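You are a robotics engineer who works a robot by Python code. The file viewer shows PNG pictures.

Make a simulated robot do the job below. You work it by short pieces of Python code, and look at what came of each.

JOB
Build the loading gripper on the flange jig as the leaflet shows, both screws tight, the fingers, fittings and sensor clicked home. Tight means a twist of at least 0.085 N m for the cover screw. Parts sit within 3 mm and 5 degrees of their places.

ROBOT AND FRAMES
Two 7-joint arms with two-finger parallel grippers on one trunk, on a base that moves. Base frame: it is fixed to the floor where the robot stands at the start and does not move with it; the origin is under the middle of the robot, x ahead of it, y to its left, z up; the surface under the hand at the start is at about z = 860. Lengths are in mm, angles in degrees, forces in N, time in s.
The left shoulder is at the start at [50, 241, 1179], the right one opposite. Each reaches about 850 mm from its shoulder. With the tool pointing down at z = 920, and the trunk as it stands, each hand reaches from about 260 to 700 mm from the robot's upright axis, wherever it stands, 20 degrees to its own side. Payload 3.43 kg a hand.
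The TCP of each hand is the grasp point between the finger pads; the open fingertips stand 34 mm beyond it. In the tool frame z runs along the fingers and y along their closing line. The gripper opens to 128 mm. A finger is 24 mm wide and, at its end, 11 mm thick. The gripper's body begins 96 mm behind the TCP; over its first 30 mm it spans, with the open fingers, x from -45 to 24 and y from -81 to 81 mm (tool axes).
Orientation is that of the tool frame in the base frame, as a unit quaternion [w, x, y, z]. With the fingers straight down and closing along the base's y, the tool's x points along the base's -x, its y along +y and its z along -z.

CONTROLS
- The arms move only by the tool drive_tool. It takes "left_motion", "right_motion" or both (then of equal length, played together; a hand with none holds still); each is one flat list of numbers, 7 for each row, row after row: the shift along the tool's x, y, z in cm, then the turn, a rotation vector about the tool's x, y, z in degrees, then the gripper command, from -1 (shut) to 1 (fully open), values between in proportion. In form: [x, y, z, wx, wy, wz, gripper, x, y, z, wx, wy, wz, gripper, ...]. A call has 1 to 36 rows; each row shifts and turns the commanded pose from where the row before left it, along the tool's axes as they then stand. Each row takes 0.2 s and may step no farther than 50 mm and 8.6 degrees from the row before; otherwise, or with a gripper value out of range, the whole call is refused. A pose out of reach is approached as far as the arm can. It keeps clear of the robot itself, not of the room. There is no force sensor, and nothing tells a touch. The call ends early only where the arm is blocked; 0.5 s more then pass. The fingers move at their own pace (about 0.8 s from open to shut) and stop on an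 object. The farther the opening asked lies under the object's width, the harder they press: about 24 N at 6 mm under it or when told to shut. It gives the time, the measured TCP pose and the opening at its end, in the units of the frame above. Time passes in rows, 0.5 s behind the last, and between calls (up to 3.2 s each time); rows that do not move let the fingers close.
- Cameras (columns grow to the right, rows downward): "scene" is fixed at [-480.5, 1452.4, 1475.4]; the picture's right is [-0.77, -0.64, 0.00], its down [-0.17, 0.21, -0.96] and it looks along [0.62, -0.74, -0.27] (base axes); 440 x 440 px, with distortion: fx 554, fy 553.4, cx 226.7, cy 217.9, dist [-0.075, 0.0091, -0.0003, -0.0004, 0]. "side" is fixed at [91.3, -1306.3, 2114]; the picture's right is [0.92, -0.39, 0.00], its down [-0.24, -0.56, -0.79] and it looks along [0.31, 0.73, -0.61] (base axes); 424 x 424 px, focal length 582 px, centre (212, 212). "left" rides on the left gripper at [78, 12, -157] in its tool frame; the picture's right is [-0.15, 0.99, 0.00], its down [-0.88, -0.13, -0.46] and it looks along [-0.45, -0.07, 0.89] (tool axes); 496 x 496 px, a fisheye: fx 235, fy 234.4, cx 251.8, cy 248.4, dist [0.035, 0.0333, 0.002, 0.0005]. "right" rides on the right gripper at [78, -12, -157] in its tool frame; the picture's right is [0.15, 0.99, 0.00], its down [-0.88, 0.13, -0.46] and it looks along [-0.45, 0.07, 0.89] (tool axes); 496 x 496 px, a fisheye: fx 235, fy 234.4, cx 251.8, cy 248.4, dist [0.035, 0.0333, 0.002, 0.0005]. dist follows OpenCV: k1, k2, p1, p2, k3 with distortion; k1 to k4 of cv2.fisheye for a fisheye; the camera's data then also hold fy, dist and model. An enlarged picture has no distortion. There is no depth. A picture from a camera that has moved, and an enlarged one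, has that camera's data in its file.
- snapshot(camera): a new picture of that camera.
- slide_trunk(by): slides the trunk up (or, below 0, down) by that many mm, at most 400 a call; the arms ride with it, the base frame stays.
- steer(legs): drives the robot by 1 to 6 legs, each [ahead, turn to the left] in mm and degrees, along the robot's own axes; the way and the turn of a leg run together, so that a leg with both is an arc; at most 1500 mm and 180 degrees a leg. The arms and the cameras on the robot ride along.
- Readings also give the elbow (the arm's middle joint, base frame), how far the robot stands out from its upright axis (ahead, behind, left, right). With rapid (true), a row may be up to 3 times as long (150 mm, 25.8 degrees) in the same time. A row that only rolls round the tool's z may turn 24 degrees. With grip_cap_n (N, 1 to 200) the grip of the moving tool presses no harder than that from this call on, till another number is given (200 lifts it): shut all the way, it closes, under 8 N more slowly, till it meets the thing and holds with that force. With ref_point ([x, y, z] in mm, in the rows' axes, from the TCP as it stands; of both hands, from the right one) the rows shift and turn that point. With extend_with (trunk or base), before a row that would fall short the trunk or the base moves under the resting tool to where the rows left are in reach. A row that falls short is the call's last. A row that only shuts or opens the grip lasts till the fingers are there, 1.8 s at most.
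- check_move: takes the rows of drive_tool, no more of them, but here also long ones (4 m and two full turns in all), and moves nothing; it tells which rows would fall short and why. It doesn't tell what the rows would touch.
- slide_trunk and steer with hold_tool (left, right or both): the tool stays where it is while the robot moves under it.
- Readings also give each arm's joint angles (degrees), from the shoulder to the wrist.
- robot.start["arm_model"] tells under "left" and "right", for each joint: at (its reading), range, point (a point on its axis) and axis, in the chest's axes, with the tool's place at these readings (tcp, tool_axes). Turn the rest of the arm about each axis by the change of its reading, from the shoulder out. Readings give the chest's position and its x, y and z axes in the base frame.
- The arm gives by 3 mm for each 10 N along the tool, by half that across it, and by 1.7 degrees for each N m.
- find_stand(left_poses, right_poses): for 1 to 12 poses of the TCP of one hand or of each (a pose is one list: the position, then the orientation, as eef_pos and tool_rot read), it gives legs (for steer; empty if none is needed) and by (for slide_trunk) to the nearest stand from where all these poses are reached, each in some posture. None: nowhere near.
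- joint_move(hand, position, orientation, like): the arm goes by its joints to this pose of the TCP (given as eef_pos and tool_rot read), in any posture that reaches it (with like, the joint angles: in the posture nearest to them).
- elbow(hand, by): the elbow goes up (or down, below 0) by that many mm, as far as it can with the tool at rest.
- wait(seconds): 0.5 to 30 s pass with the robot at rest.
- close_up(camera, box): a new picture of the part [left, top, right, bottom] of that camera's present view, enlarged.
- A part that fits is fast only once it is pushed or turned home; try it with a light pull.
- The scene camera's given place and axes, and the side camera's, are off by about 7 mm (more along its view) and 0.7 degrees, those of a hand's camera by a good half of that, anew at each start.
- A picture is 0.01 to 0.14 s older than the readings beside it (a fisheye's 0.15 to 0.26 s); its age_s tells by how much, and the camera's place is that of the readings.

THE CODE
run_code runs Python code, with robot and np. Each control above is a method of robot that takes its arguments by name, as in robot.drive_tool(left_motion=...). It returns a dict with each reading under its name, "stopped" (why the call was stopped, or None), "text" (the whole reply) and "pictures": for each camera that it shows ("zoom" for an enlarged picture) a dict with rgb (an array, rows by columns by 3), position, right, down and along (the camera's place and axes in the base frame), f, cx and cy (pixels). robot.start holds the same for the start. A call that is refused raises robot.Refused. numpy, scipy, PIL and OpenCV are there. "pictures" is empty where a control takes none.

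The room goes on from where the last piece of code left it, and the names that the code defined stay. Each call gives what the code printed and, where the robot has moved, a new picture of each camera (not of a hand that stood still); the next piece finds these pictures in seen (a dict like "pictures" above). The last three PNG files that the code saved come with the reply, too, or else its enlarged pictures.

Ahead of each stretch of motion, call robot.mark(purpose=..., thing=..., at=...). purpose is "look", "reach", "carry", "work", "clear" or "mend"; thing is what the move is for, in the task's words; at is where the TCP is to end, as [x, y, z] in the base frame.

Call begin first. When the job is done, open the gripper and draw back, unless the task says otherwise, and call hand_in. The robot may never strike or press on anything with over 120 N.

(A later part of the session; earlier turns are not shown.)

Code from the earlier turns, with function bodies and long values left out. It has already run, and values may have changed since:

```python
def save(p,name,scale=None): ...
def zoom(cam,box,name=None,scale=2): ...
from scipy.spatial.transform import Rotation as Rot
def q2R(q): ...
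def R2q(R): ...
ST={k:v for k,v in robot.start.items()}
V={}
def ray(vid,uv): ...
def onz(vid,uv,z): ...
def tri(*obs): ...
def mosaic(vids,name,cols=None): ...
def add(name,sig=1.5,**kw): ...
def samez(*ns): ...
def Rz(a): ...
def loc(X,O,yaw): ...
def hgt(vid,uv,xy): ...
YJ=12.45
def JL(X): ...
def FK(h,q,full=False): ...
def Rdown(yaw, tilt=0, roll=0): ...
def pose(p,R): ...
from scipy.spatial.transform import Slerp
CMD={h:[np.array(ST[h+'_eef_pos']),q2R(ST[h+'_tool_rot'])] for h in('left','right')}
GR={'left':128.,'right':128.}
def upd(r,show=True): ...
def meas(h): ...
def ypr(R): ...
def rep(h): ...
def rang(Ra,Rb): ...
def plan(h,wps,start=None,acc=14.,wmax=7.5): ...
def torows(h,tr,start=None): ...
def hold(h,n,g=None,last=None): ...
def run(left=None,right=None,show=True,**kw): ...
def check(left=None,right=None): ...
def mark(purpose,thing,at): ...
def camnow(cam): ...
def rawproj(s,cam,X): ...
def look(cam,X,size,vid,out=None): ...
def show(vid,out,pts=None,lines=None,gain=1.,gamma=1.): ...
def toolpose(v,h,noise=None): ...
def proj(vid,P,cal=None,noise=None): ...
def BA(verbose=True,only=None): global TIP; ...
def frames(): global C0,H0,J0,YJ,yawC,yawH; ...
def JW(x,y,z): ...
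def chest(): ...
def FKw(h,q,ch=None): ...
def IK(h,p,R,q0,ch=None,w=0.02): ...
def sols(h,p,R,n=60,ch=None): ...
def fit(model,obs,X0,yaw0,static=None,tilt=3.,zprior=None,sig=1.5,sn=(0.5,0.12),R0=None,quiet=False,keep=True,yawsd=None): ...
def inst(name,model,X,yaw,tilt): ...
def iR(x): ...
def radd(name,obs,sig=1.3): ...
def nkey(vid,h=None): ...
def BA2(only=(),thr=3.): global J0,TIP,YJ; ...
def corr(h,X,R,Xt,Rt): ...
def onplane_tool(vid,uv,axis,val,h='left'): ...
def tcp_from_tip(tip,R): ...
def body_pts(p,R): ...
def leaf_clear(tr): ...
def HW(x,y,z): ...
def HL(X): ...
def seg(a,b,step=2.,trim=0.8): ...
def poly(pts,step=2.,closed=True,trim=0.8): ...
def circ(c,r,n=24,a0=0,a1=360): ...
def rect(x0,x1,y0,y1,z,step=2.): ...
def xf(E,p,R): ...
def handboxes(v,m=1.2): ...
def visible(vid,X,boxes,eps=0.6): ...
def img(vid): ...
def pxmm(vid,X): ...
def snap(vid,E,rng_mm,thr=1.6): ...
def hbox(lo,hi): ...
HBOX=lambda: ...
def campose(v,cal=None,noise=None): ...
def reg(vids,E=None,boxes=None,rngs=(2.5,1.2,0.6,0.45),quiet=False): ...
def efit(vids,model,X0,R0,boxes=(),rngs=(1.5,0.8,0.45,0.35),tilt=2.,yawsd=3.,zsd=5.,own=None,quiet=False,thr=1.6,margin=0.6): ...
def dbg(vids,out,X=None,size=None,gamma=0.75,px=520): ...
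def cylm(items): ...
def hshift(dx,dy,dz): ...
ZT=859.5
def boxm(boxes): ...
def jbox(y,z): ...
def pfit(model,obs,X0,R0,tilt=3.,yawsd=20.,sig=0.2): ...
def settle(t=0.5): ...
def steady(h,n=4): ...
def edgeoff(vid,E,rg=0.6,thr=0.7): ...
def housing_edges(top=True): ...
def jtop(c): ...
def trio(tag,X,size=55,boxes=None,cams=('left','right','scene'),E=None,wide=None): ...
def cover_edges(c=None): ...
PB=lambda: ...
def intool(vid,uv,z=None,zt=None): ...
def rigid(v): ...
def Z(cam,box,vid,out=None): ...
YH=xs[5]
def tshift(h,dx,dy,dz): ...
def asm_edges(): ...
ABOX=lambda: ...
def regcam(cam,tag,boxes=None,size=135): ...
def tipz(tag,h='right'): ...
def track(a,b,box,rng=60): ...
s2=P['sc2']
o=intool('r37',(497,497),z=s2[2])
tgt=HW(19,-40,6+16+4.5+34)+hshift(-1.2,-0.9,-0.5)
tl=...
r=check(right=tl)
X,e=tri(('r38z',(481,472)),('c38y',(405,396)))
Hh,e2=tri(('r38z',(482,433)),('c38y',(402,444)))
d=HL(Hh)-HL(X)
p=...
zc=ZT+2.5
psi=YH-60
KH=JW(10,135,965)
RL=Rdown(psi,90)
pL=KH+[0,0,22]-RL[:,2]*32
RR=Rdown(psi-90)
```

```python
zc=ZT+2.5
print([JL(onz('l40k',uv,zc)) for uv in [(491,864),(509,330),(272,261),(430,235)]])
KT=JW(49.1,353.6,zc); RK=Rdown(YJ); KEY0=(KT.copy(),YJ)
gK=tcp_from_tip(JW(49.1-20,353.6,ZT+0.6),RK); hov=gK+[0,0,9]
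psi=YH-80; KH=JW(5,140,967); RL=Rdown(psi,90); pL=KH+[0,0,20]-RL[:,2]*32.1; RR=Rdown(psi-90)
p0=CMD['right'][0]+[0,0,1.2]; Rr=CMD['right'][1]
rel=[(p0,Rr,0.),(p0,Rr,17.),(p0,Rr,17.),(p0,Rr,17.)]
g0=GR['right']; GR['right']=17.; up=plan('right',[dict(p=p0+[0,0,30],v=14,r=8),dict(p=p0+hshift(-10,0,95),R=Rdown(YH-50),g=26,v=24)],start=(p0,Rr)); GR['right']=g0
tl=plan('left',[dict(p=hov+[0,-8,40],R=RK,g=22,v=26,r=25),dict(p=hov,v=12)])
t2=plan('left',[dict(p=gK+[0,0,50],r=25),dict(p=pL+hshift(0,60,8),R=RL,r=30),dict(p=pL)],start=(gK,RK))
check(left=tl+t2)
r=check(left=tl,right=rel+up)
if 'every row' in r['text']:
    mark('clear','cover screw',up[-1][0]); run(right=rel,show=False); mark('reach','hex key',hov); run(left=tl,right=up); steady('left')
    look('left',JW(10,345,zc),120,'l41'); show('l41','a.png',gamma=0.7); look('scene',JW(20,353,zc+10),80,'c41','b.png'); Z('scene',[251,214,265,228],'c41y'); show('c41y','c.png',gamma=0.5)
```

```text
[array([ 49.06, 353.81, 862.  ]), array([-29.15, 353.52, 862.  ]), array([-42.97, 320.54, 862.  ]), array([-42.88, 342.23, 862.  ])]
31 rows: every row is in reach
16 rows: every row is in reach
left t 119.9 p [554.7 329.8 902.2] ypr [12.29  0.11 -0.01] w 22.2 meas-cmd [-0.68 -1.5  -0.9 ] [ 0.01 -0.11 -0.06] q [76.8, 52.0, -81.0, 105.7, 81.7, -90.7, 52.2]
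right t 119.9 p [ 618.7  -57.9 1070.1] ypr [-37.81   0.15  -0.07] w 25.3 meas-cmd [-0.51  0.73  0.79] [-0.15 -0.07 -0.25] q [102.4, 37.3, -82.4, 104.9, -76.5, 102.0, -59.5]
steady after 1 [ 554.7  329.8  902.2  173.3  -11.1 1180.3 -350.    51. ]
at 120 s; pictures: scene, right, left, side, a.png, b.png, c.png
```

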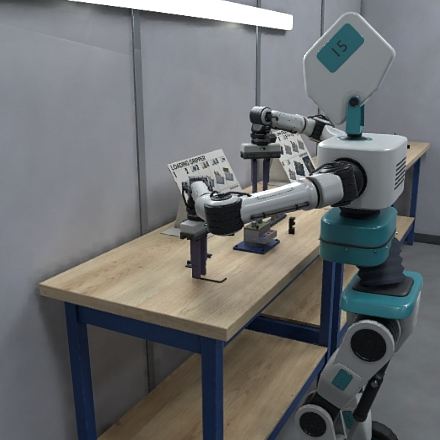

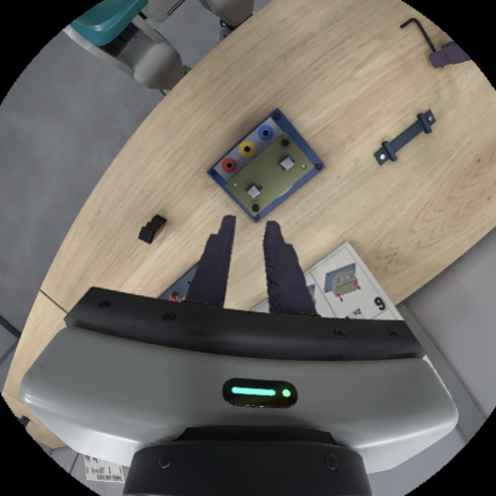

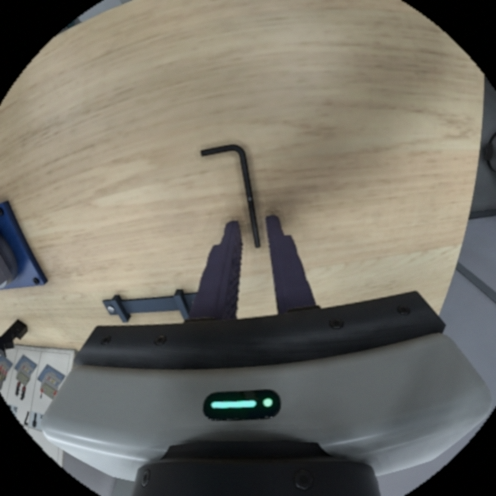

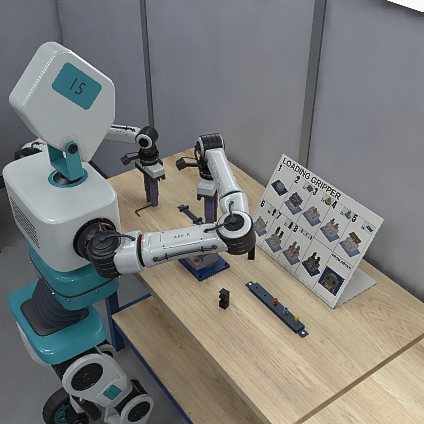

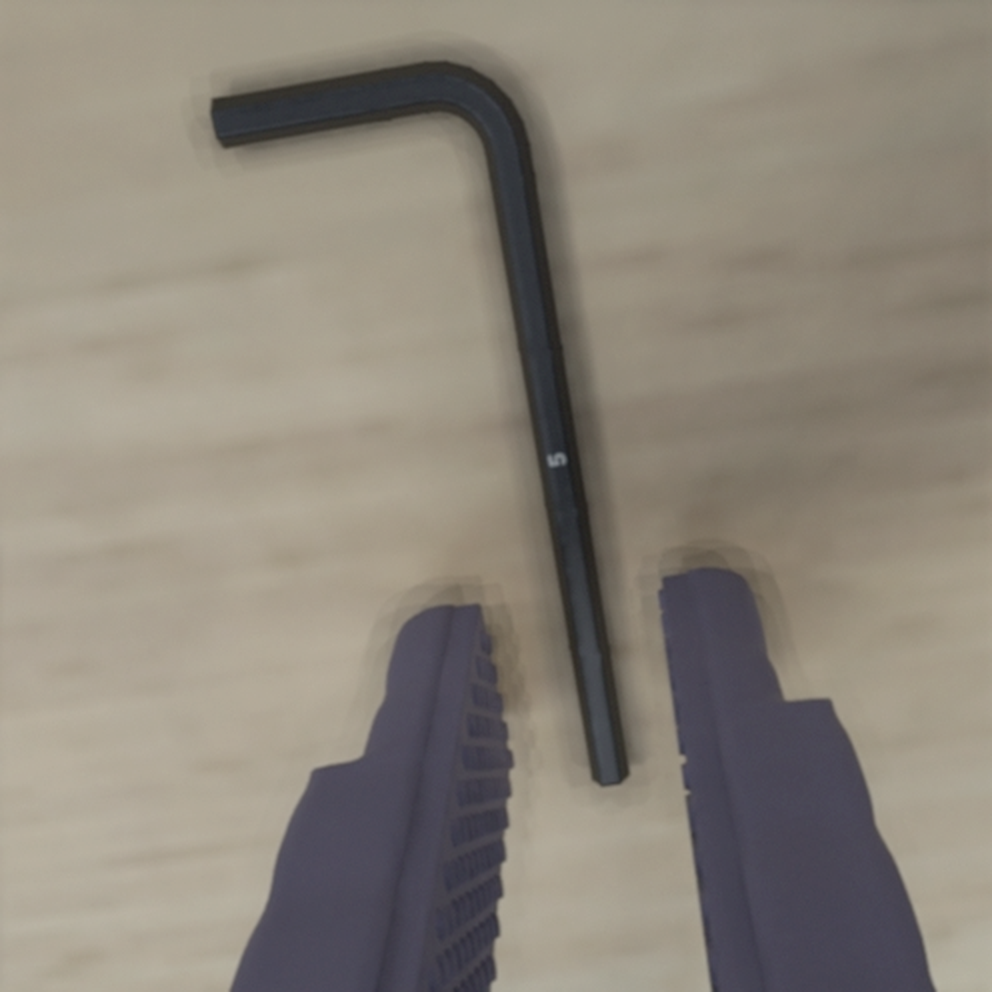

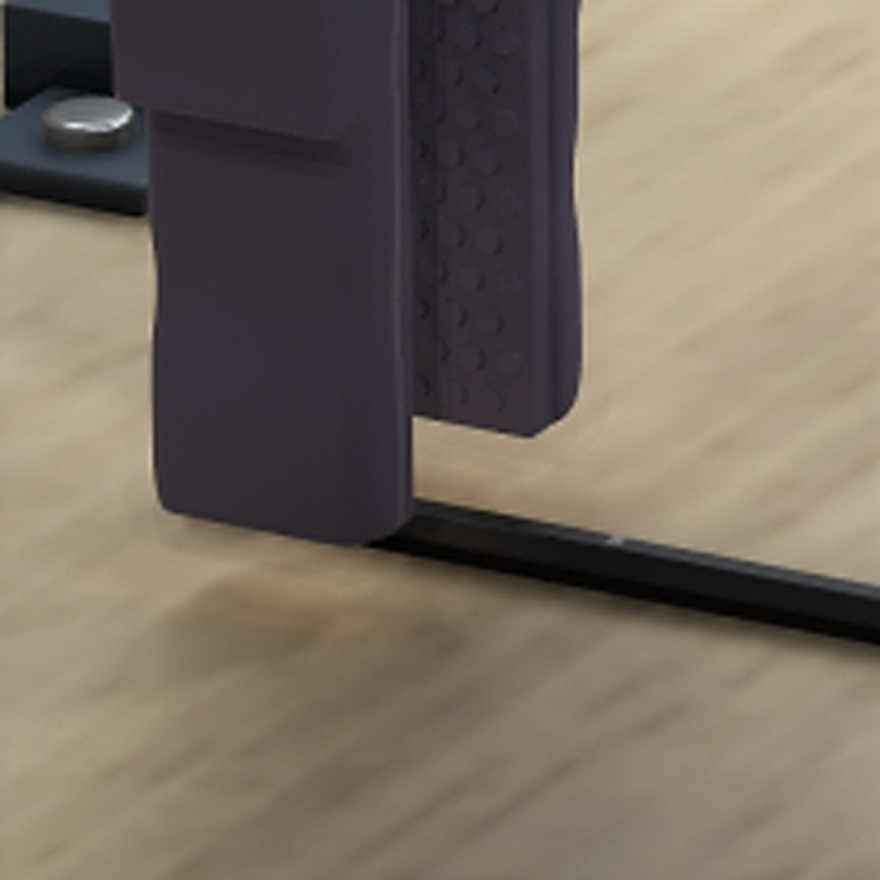

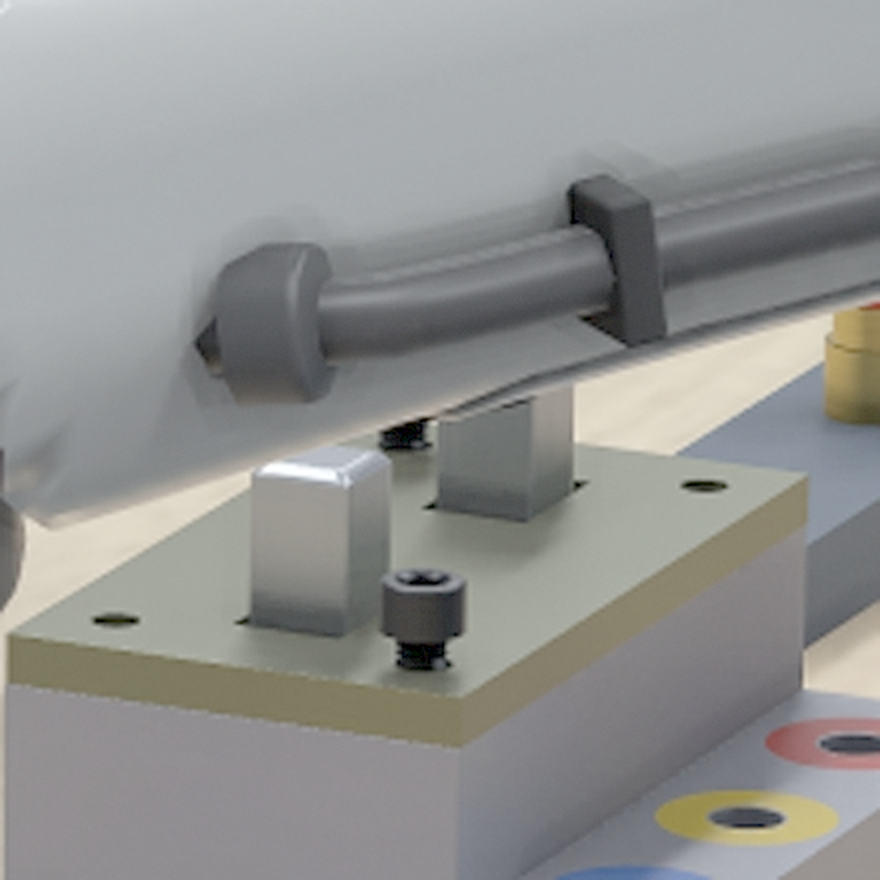

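```python
m5,e=tri(('l41',(557,460)),('c41',(617,541))); tc,e2=tri(('l41',(481,604)),('c41',(534,437))); print(m5,e,tc,e2,'tip above key top',tc[2]-m5[2])
tp,tR=toolpose(V['l41'],'left'); print(tp+34*tR[:,2], CMD['left'][0])
a=intool('l41',(610,778),z=m5[2]-2.5); b=intool('l41',(512,200),z=m5[2]-2.5); print(a,b,np.degrees(np.arctan2(b[1]-a[1],b[0]-a[0])))
```

```text
[528.11 325.08 863.67] [0.02, 0.02] [546.81 316.23 867.12] [0.05, 0.05] tip above key top 3.4462525421746477
[555.37 330.23 868.2 ] [555.38 331.3  903.1 ]
[-19.49   0.92  41.05] [59.03  0.29 40.94] -0.46590285289346495
at 120 s; pictures: none, as the robot has not moved
```

```python
p=tshift('left',0,0.75,7.8); RK2=Rz(0.4)@CMD['left'][1]
mark('reach','hex key',p); run(left=plan('left',[dict(p=p,R=RK2,v=3)]),show=False); run(left=hold('left',1,g=0))
KPICK=(CMD['left'][0].copy(),CMD['left'][1].copy())
look('left',JW(10,345,zc),120,'l42'); show('l42','a.png',gamma=0.7); look('scene',JW(20,353,zc+10),80,'c42','b.png')
```

```text
left t 122.1 p [554.9 330.7 894.1] ypr [12.74  0.01  0.11] w 4.7 meas-cmd [-0.32 -1.33 -1.2 ] [0.11 0.01 0.  ] q [76.0, 51.9, -81.3, 105.4, 81.0, -90.0, 52.6]
at 122 s; pictures: scene, left, side, a.png, b.png
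```

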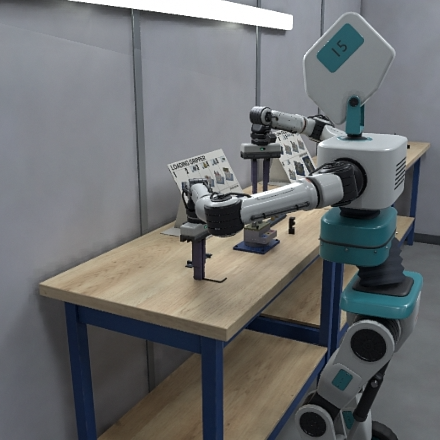

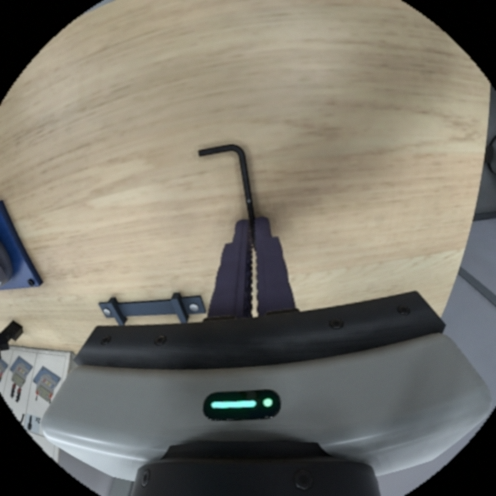

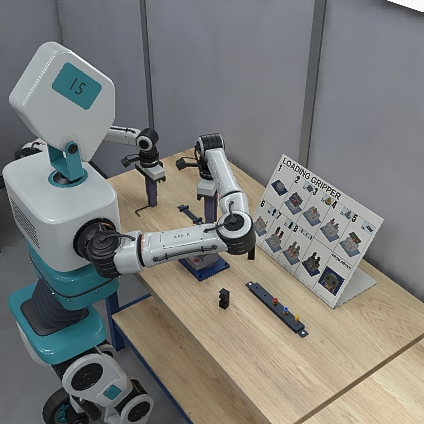

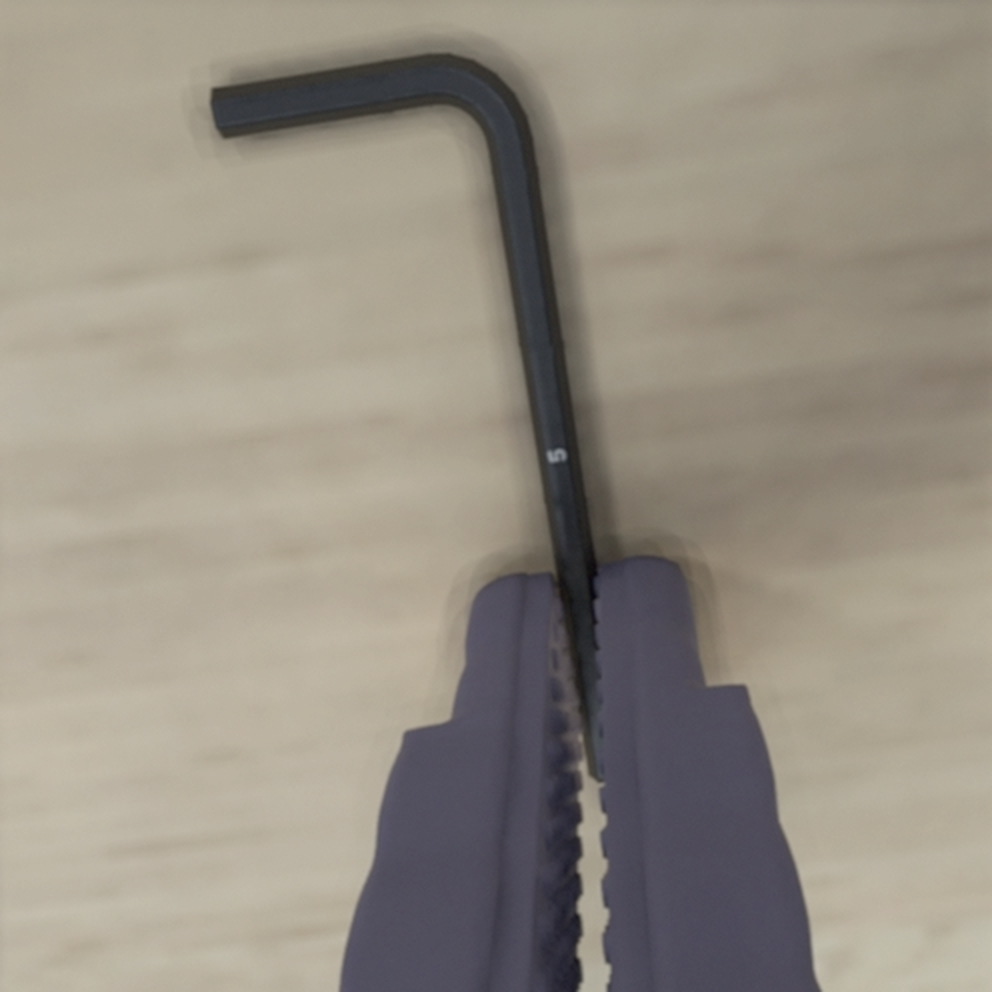

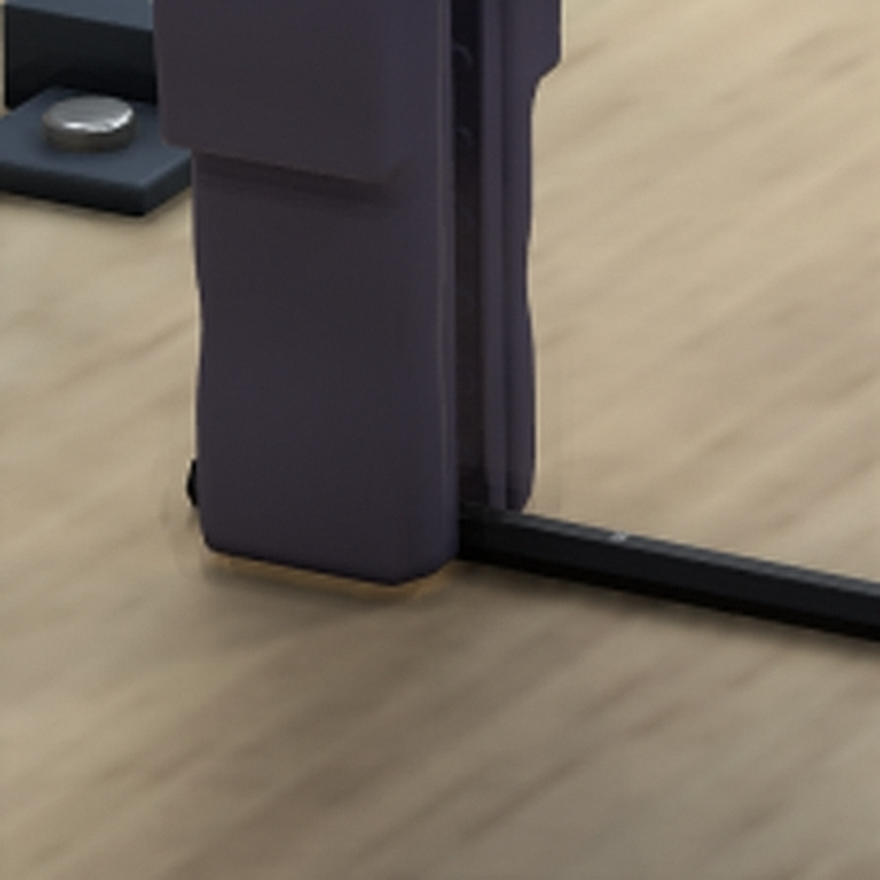

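```python
mark('carry','hex key',pL); run(left=plan('left',[dict(p=CMD['left'][0]+[0,0,28],v=9)],acc=5))
Z('left',V['l42'].get('box',None) or [170,120,320,270],'l43') if False else None
look('left',JW(10,345,zc+28),120,'l43'); show('l43','a.png',gamma=0.7); look('scene',JW(0,350,zc+28),110,'c43','b.png')
```

```text
left t 123.4 p [554.8 331.1 921.4] ypr [12.74  0.01  0.11] w 4.7 meas-cmd [-0.42 -0.93 -1.9 ] [0.11 0.01 0.  ] q [78.5, 52.1, -79.4, 105.9, 83.6, -93.4, 52.7]
at 123 s; pictures: scene, left, side, a.png, b.png
```

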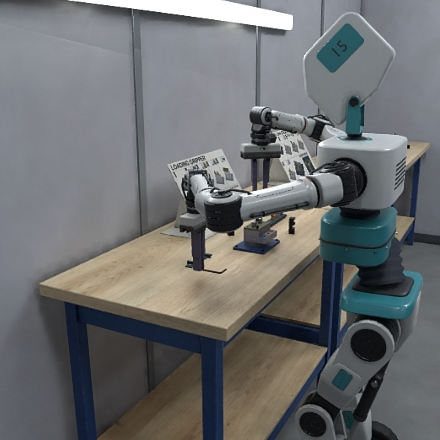

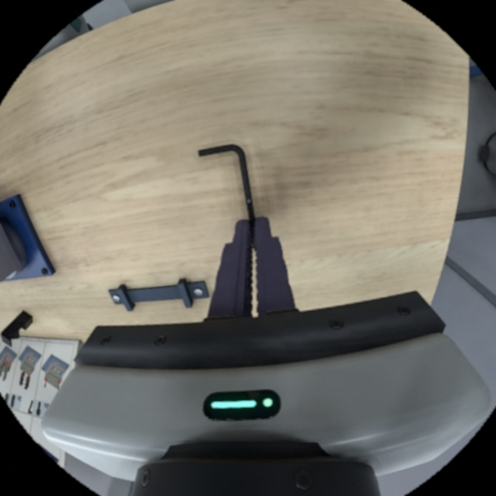

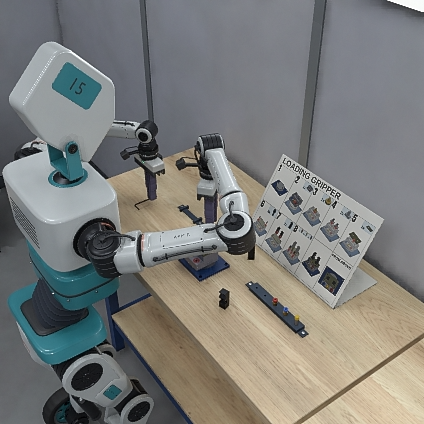

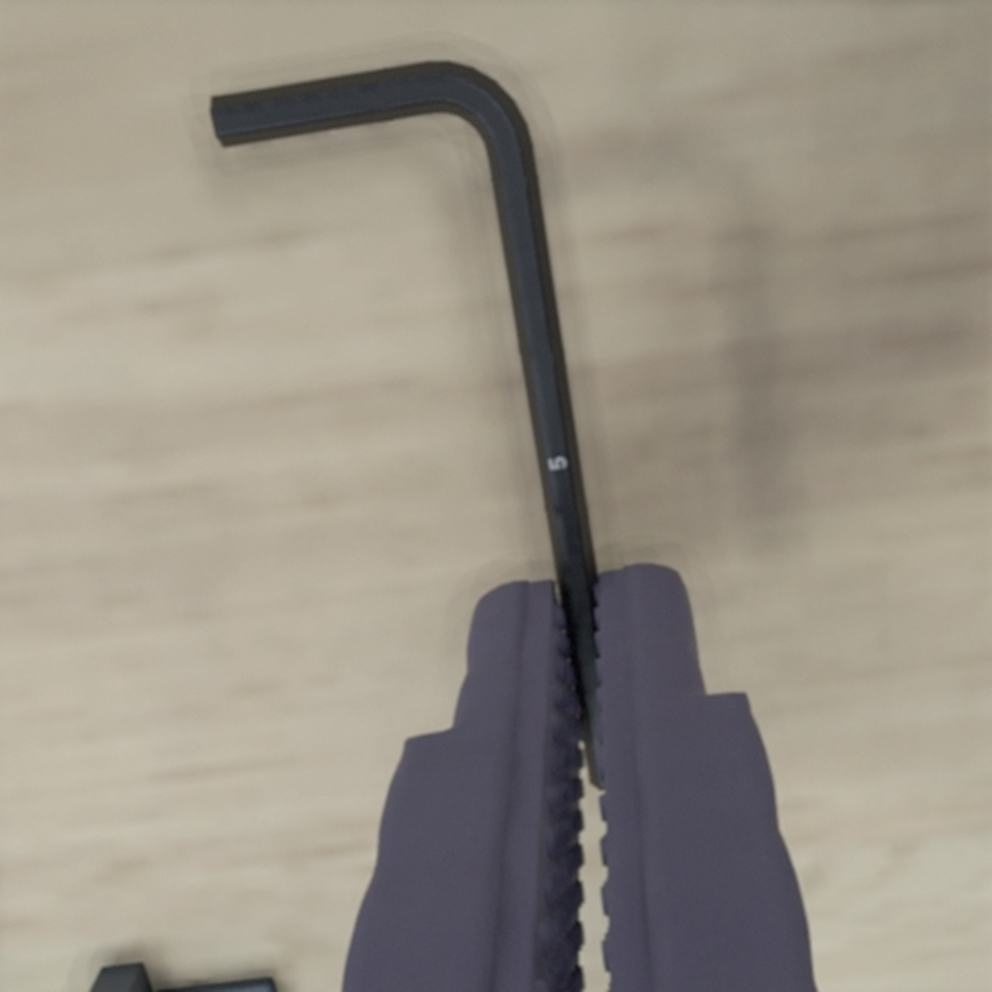

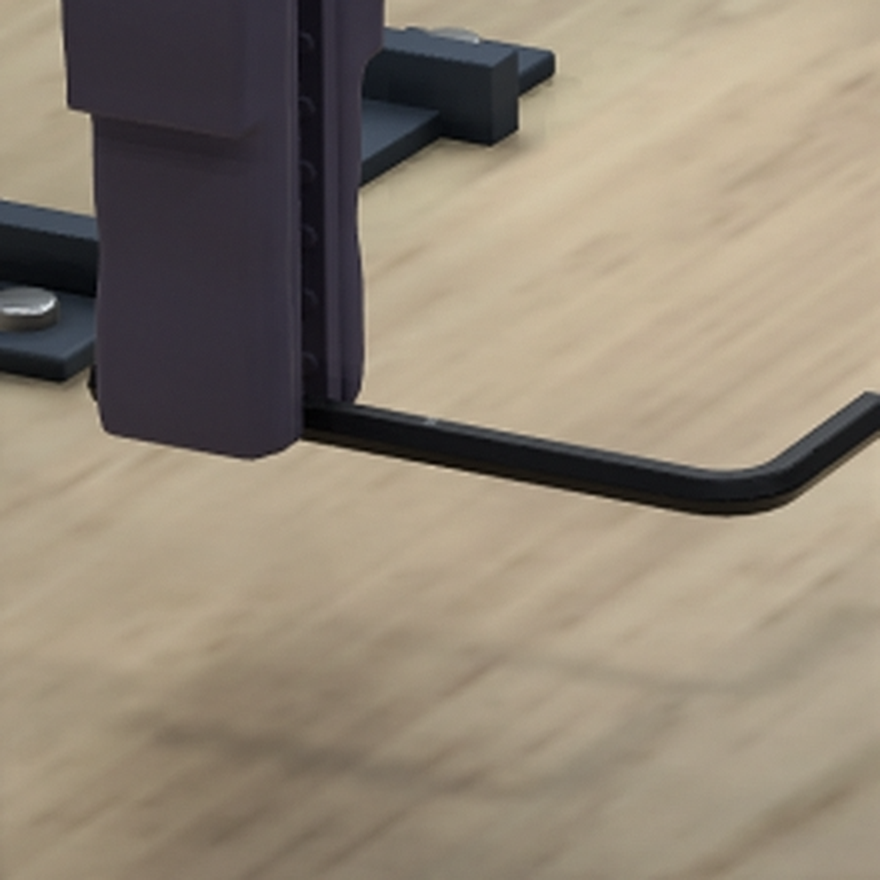

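```python
offK=np.array([-19.5,0,32.8]); pL=KH-RL@offK; p0=CMD['left'][0]
tl=plan('left',[dict(p=p0+[0,-10,45],R=Slerp([0,1],Rot.from_matrix([CMD['left'][1],RL]))(0.12).as_matrix(),r=25,v=26),dict(p=pL+hshift(-5,35,4),R=RL,r=20,v=30),dict(p=pL,v=15)],acc=7)
pR=KH+[0,0,96+12+34]
trr=plan('right',[dict(p=CMD['right'][0]+hshift(0,40,50),R=Rdown(YH-90),r=30,v=30),dict(p=pR+hshift(0,-15,8),R=RR,r=10,v=30),dict(p=pR,v=10)],acc=7)
trr=hold('right',max(0,len(tl)-len(trr)+2))+trr
r=check(left=tl,right=trr)
if 'every row' in r['text']:
    mark('carry','hex key',pL); run(left=tl,right=trr); steady('right')
    look('left',KH+[0,0,70],130,'l44'); show('l44','a.png',gamma=0.7); look('right',KH+[0,0,70],100,'r44'); show('r44','b.png',gamma=0.7); look('scene',KH+[0,0,70],160,'c44','c.png'); look('side',KH+[0,0,70],160,'s44')
```

```text
28 rows: every row is in reach
left t 129.9 p [562.9 148.9 948.2] ypr [-69.64  86.29   2.6 ] w 4.7 meas-cmd [-2.08  1.1   0.7 ] [3.48 1.28 0.52] q [19.2, 51.1, -40.9, 107.2, 137.9, -41.5, -89.9]
right t 129.9 p [ 578.7  117.6 1107.8] ypr [-157.4    -0.07    0.25] w 25.3 meas-cmd [ 1.2   0.12 -1.2 ] [-0.2  -0.16  0.16] q [116.5, 5.2, -93.5, 80.2, -63.9, 93.8, 65.6]
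steady after 1 [ 578.7  117.6 1107.8  174.   -12.5 1178.1 -350.    51. ]
at 130 s; pictures: scene, right, left, side, a.png, b.png, c.png
```

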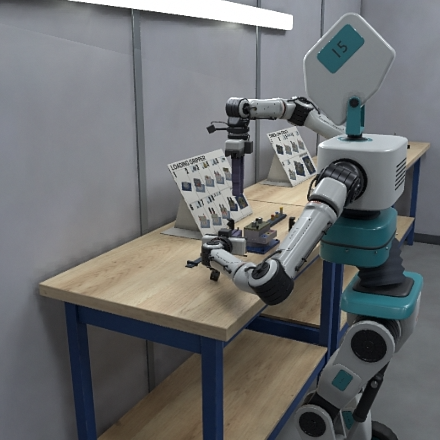

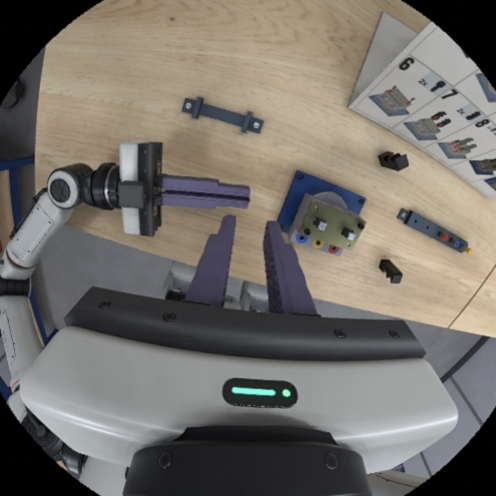

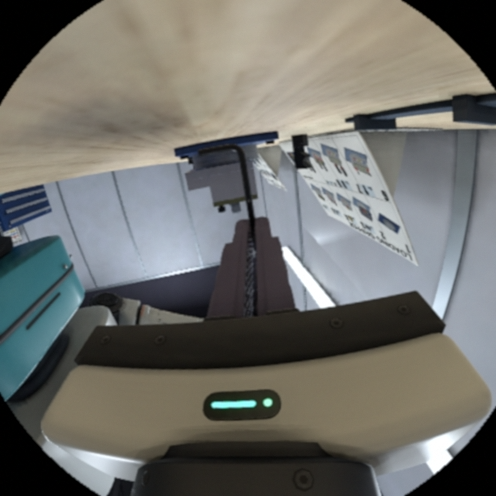

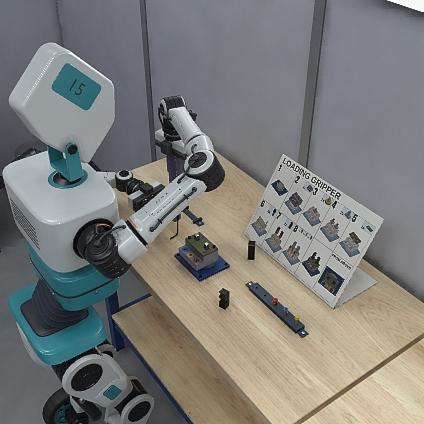

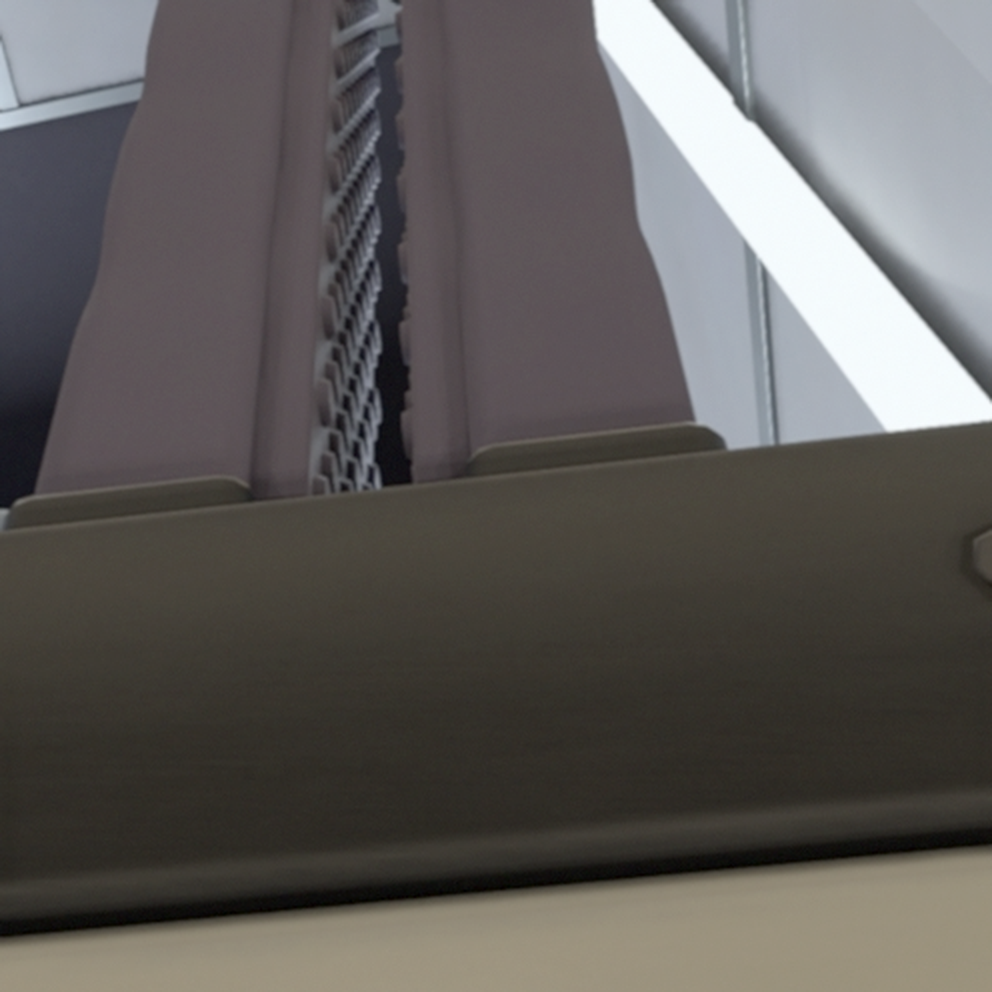

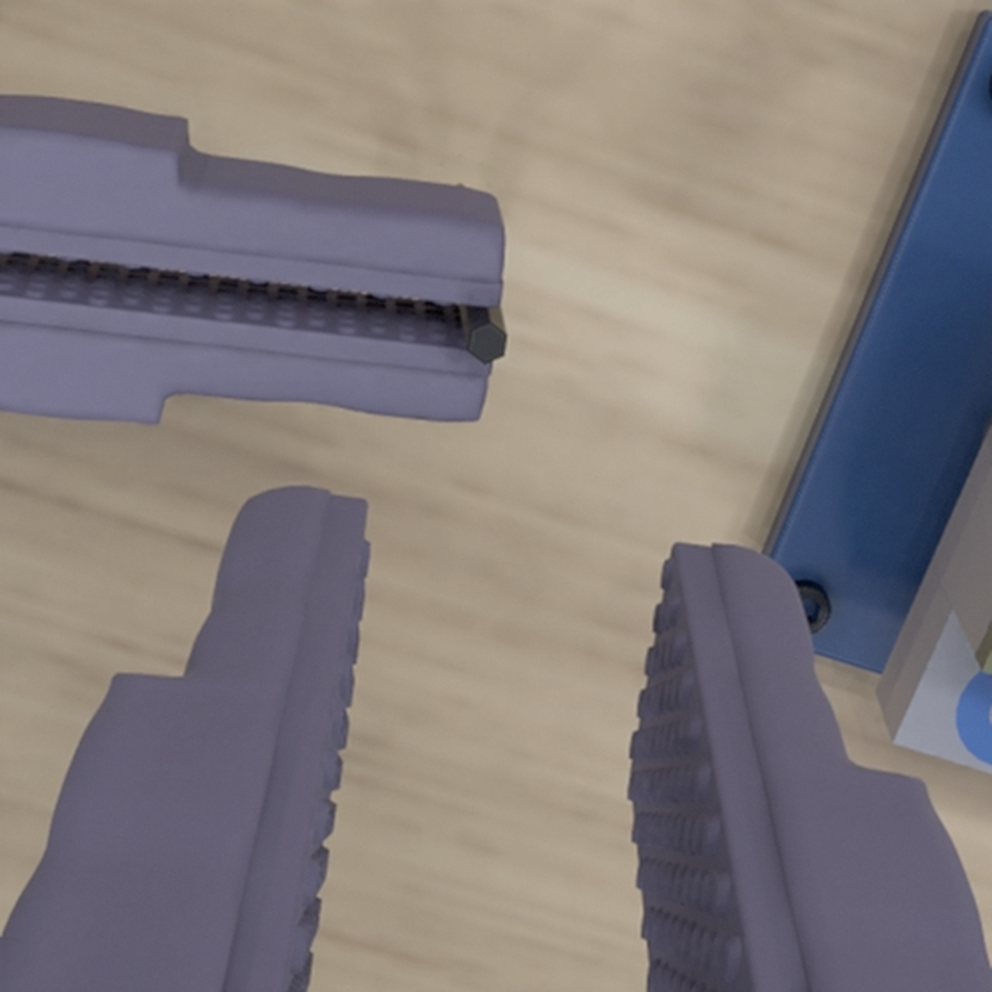

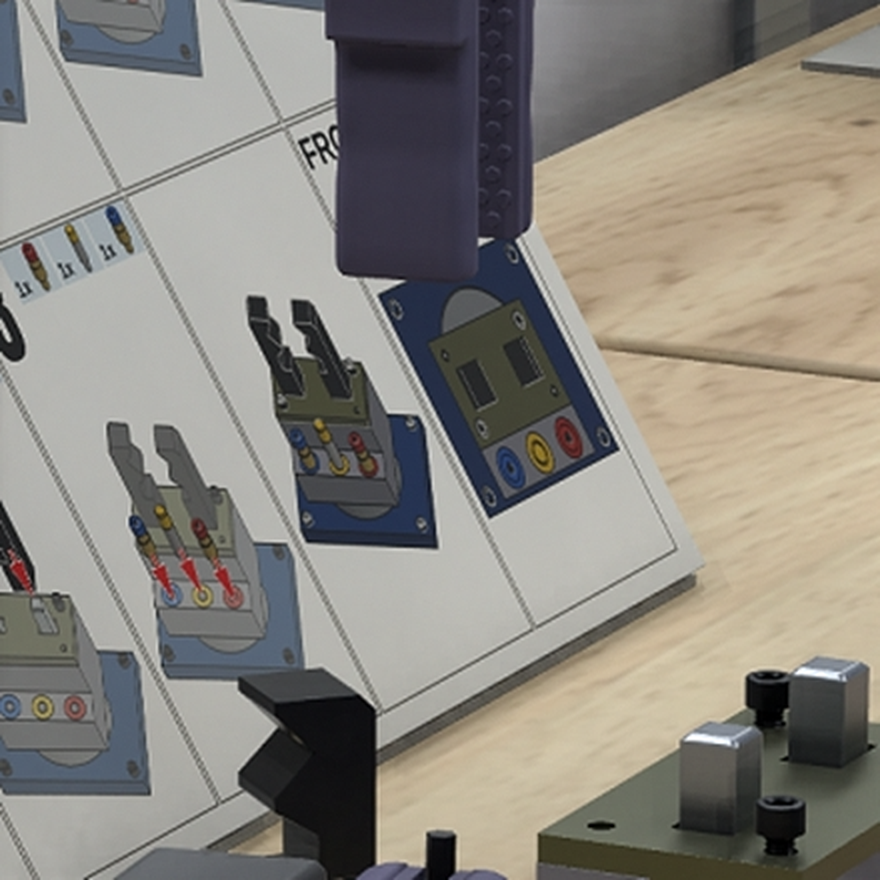

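```python
print('elbow',ST['left_elbow'],JL(ST['left_elbow']))
RL2=RL@Rz(180); pL2=KH-RL2@offK; print(pL2,RL2)
mark('mend','hex key',pL2)
up=plan('left',[dict(p=[pL2[0],pL2[1],995.],v=16)])
ur=plan('right',[dict(p=CMD['right'][0]+[0,0,22],v=8)])
r=check(left=up,right=ur)
if 'every row' in r['text']:
    run(left=up,right=ur); print('elbow',ST['left_elbow'],JL(ST['left_elbow'])); print(ST['text'].split('\n')[11])
    look('left',CMD['left'][0]+RL@[30,0,33],130,'l45'); show('l45','a.png',gamma=0.7); Z('scene',[180,190,320,330],'c45','b.png')
```

```text
elbow [196.9, 481.7, 993.1] [-288.95  577.16  993.1 ]
[564.98 147.8  986.5 ] [[ 0.   -0.92  0.38]
 [-0.   -0.38 -0.92]
 [ 1.    0.   -0.  ]]
4 rows: every row is in reach
left t 131.6 p [565.1 146.  995. ] ypr [  82.79   89.82 -150.35] w 4.7 meas-cmd [ 0.12 -1.8   0.  ] [-0.18  0.02 -0.  ] q [20.3, 51.2, -37.8, 110.5, 139.7, -41.6, -86.3]
right t 131.6 p [ 579.2  117.3 1129.9] ypr [-157.4     0.04    0.22] w 25.3 meas-cmd [ 1.7  -0.18 -1.1 ] [-0.22 -0.04  0.16] q [118.2, 4.6, -92.1, 77.5, -62.6, 96.3, 64.5]
elbow [199.6, 481.8, 994.2] [-286.29  576.68  994.2 ]
left joints allow a turn about the tool's z of: [100.0, -270.0]
at 132 s; pictures: scene, right, left, side, a.png, b.png
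```

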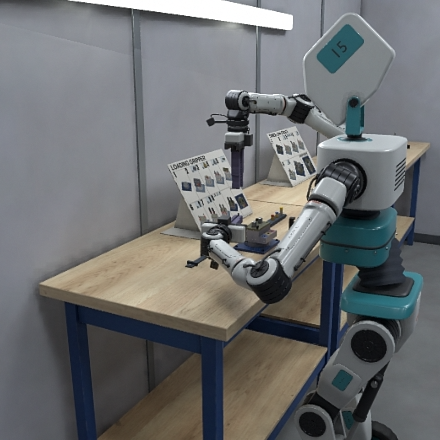

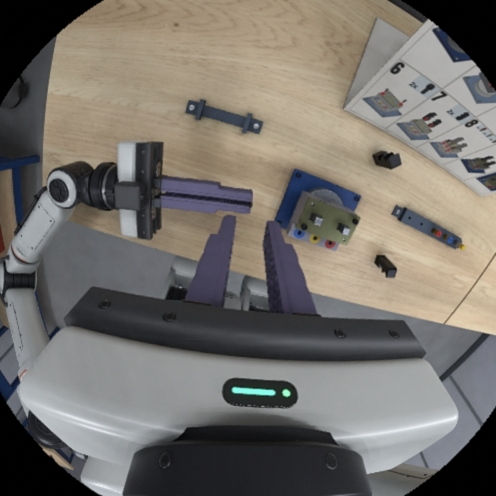

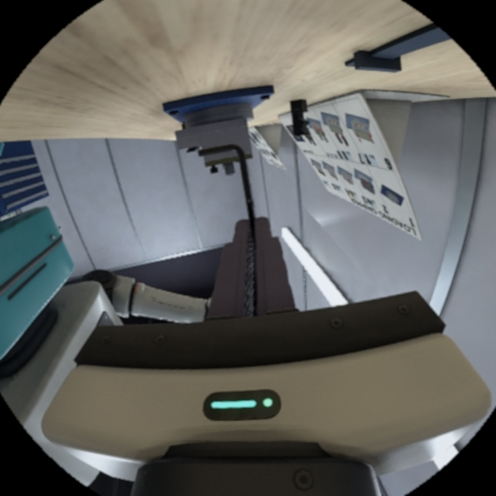

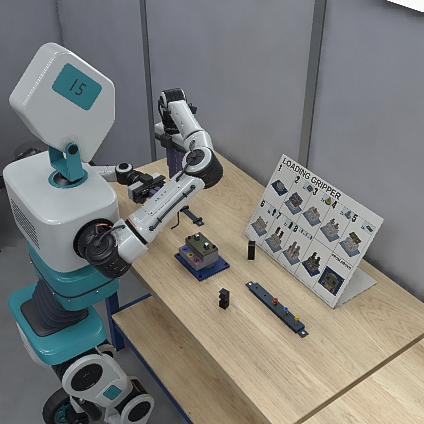

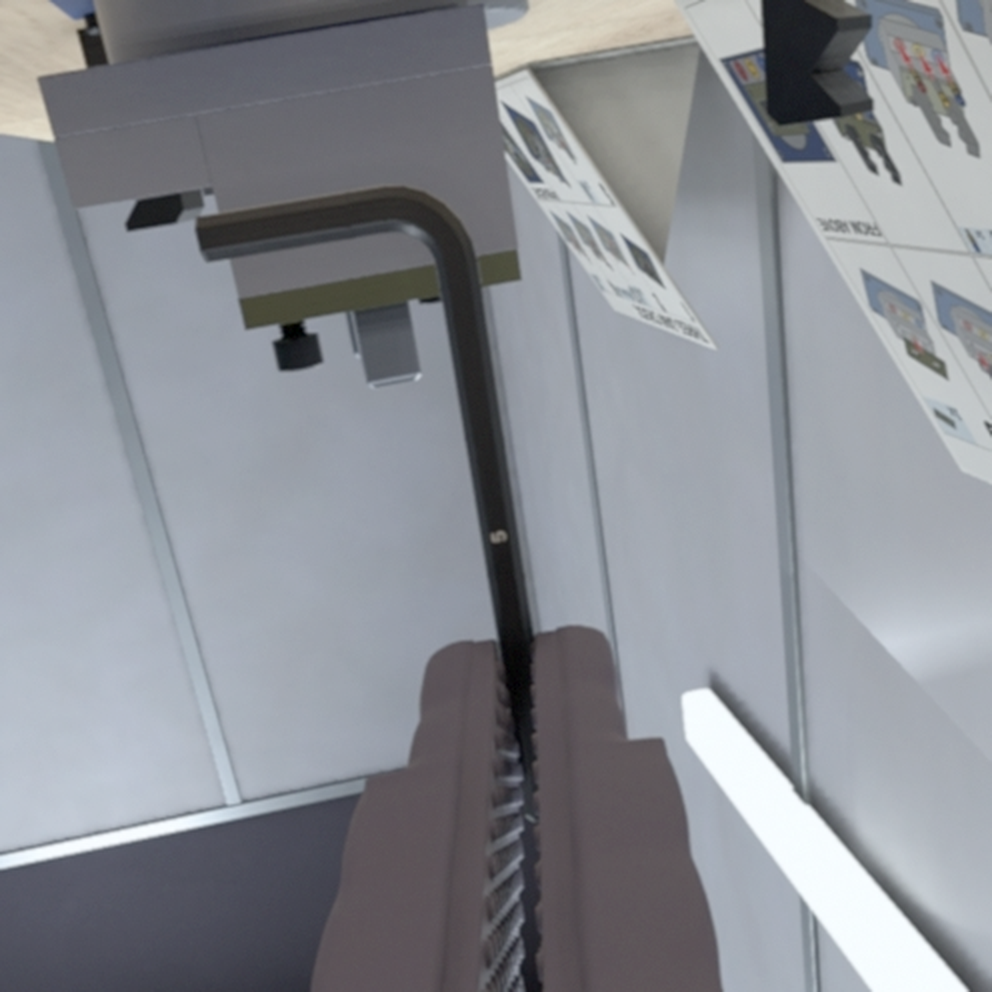

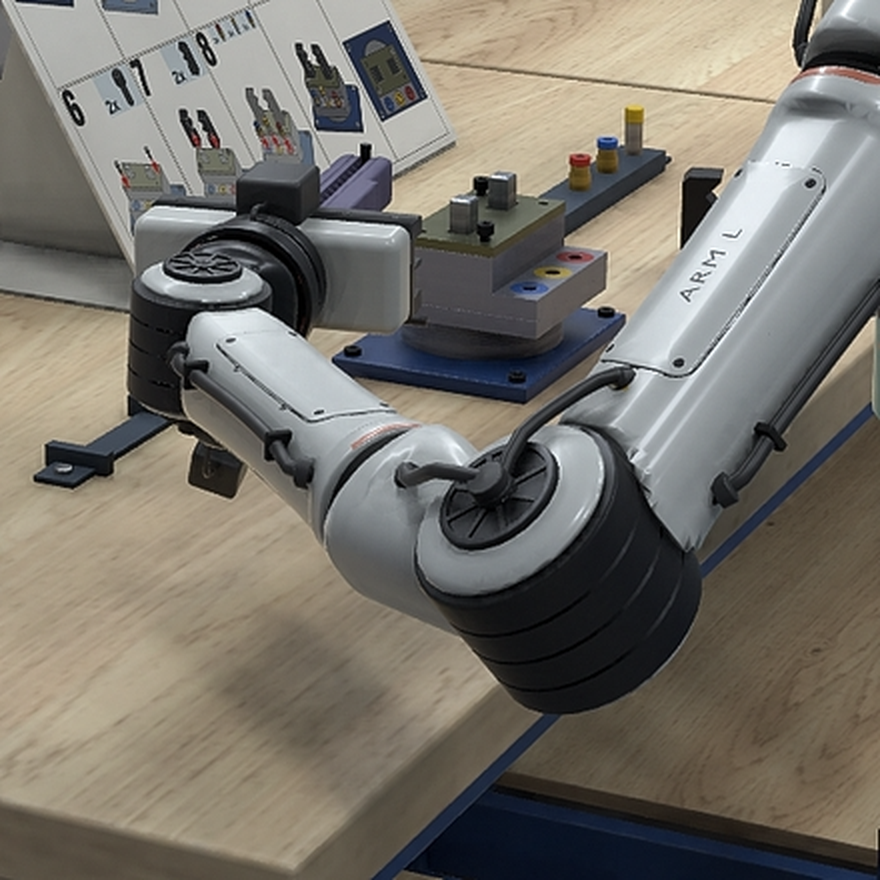

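```python
import inspect
look('scene',np.array([575,120,990.]),520,'n0s','a.png')
look('side',np.array([590,60,960.]),600,'n0d','b.png')
Z('right',[0,0,496,496],'n0r','c.png')
```

```text
at 132 s; pictures: a.png, b.png, c.png
```

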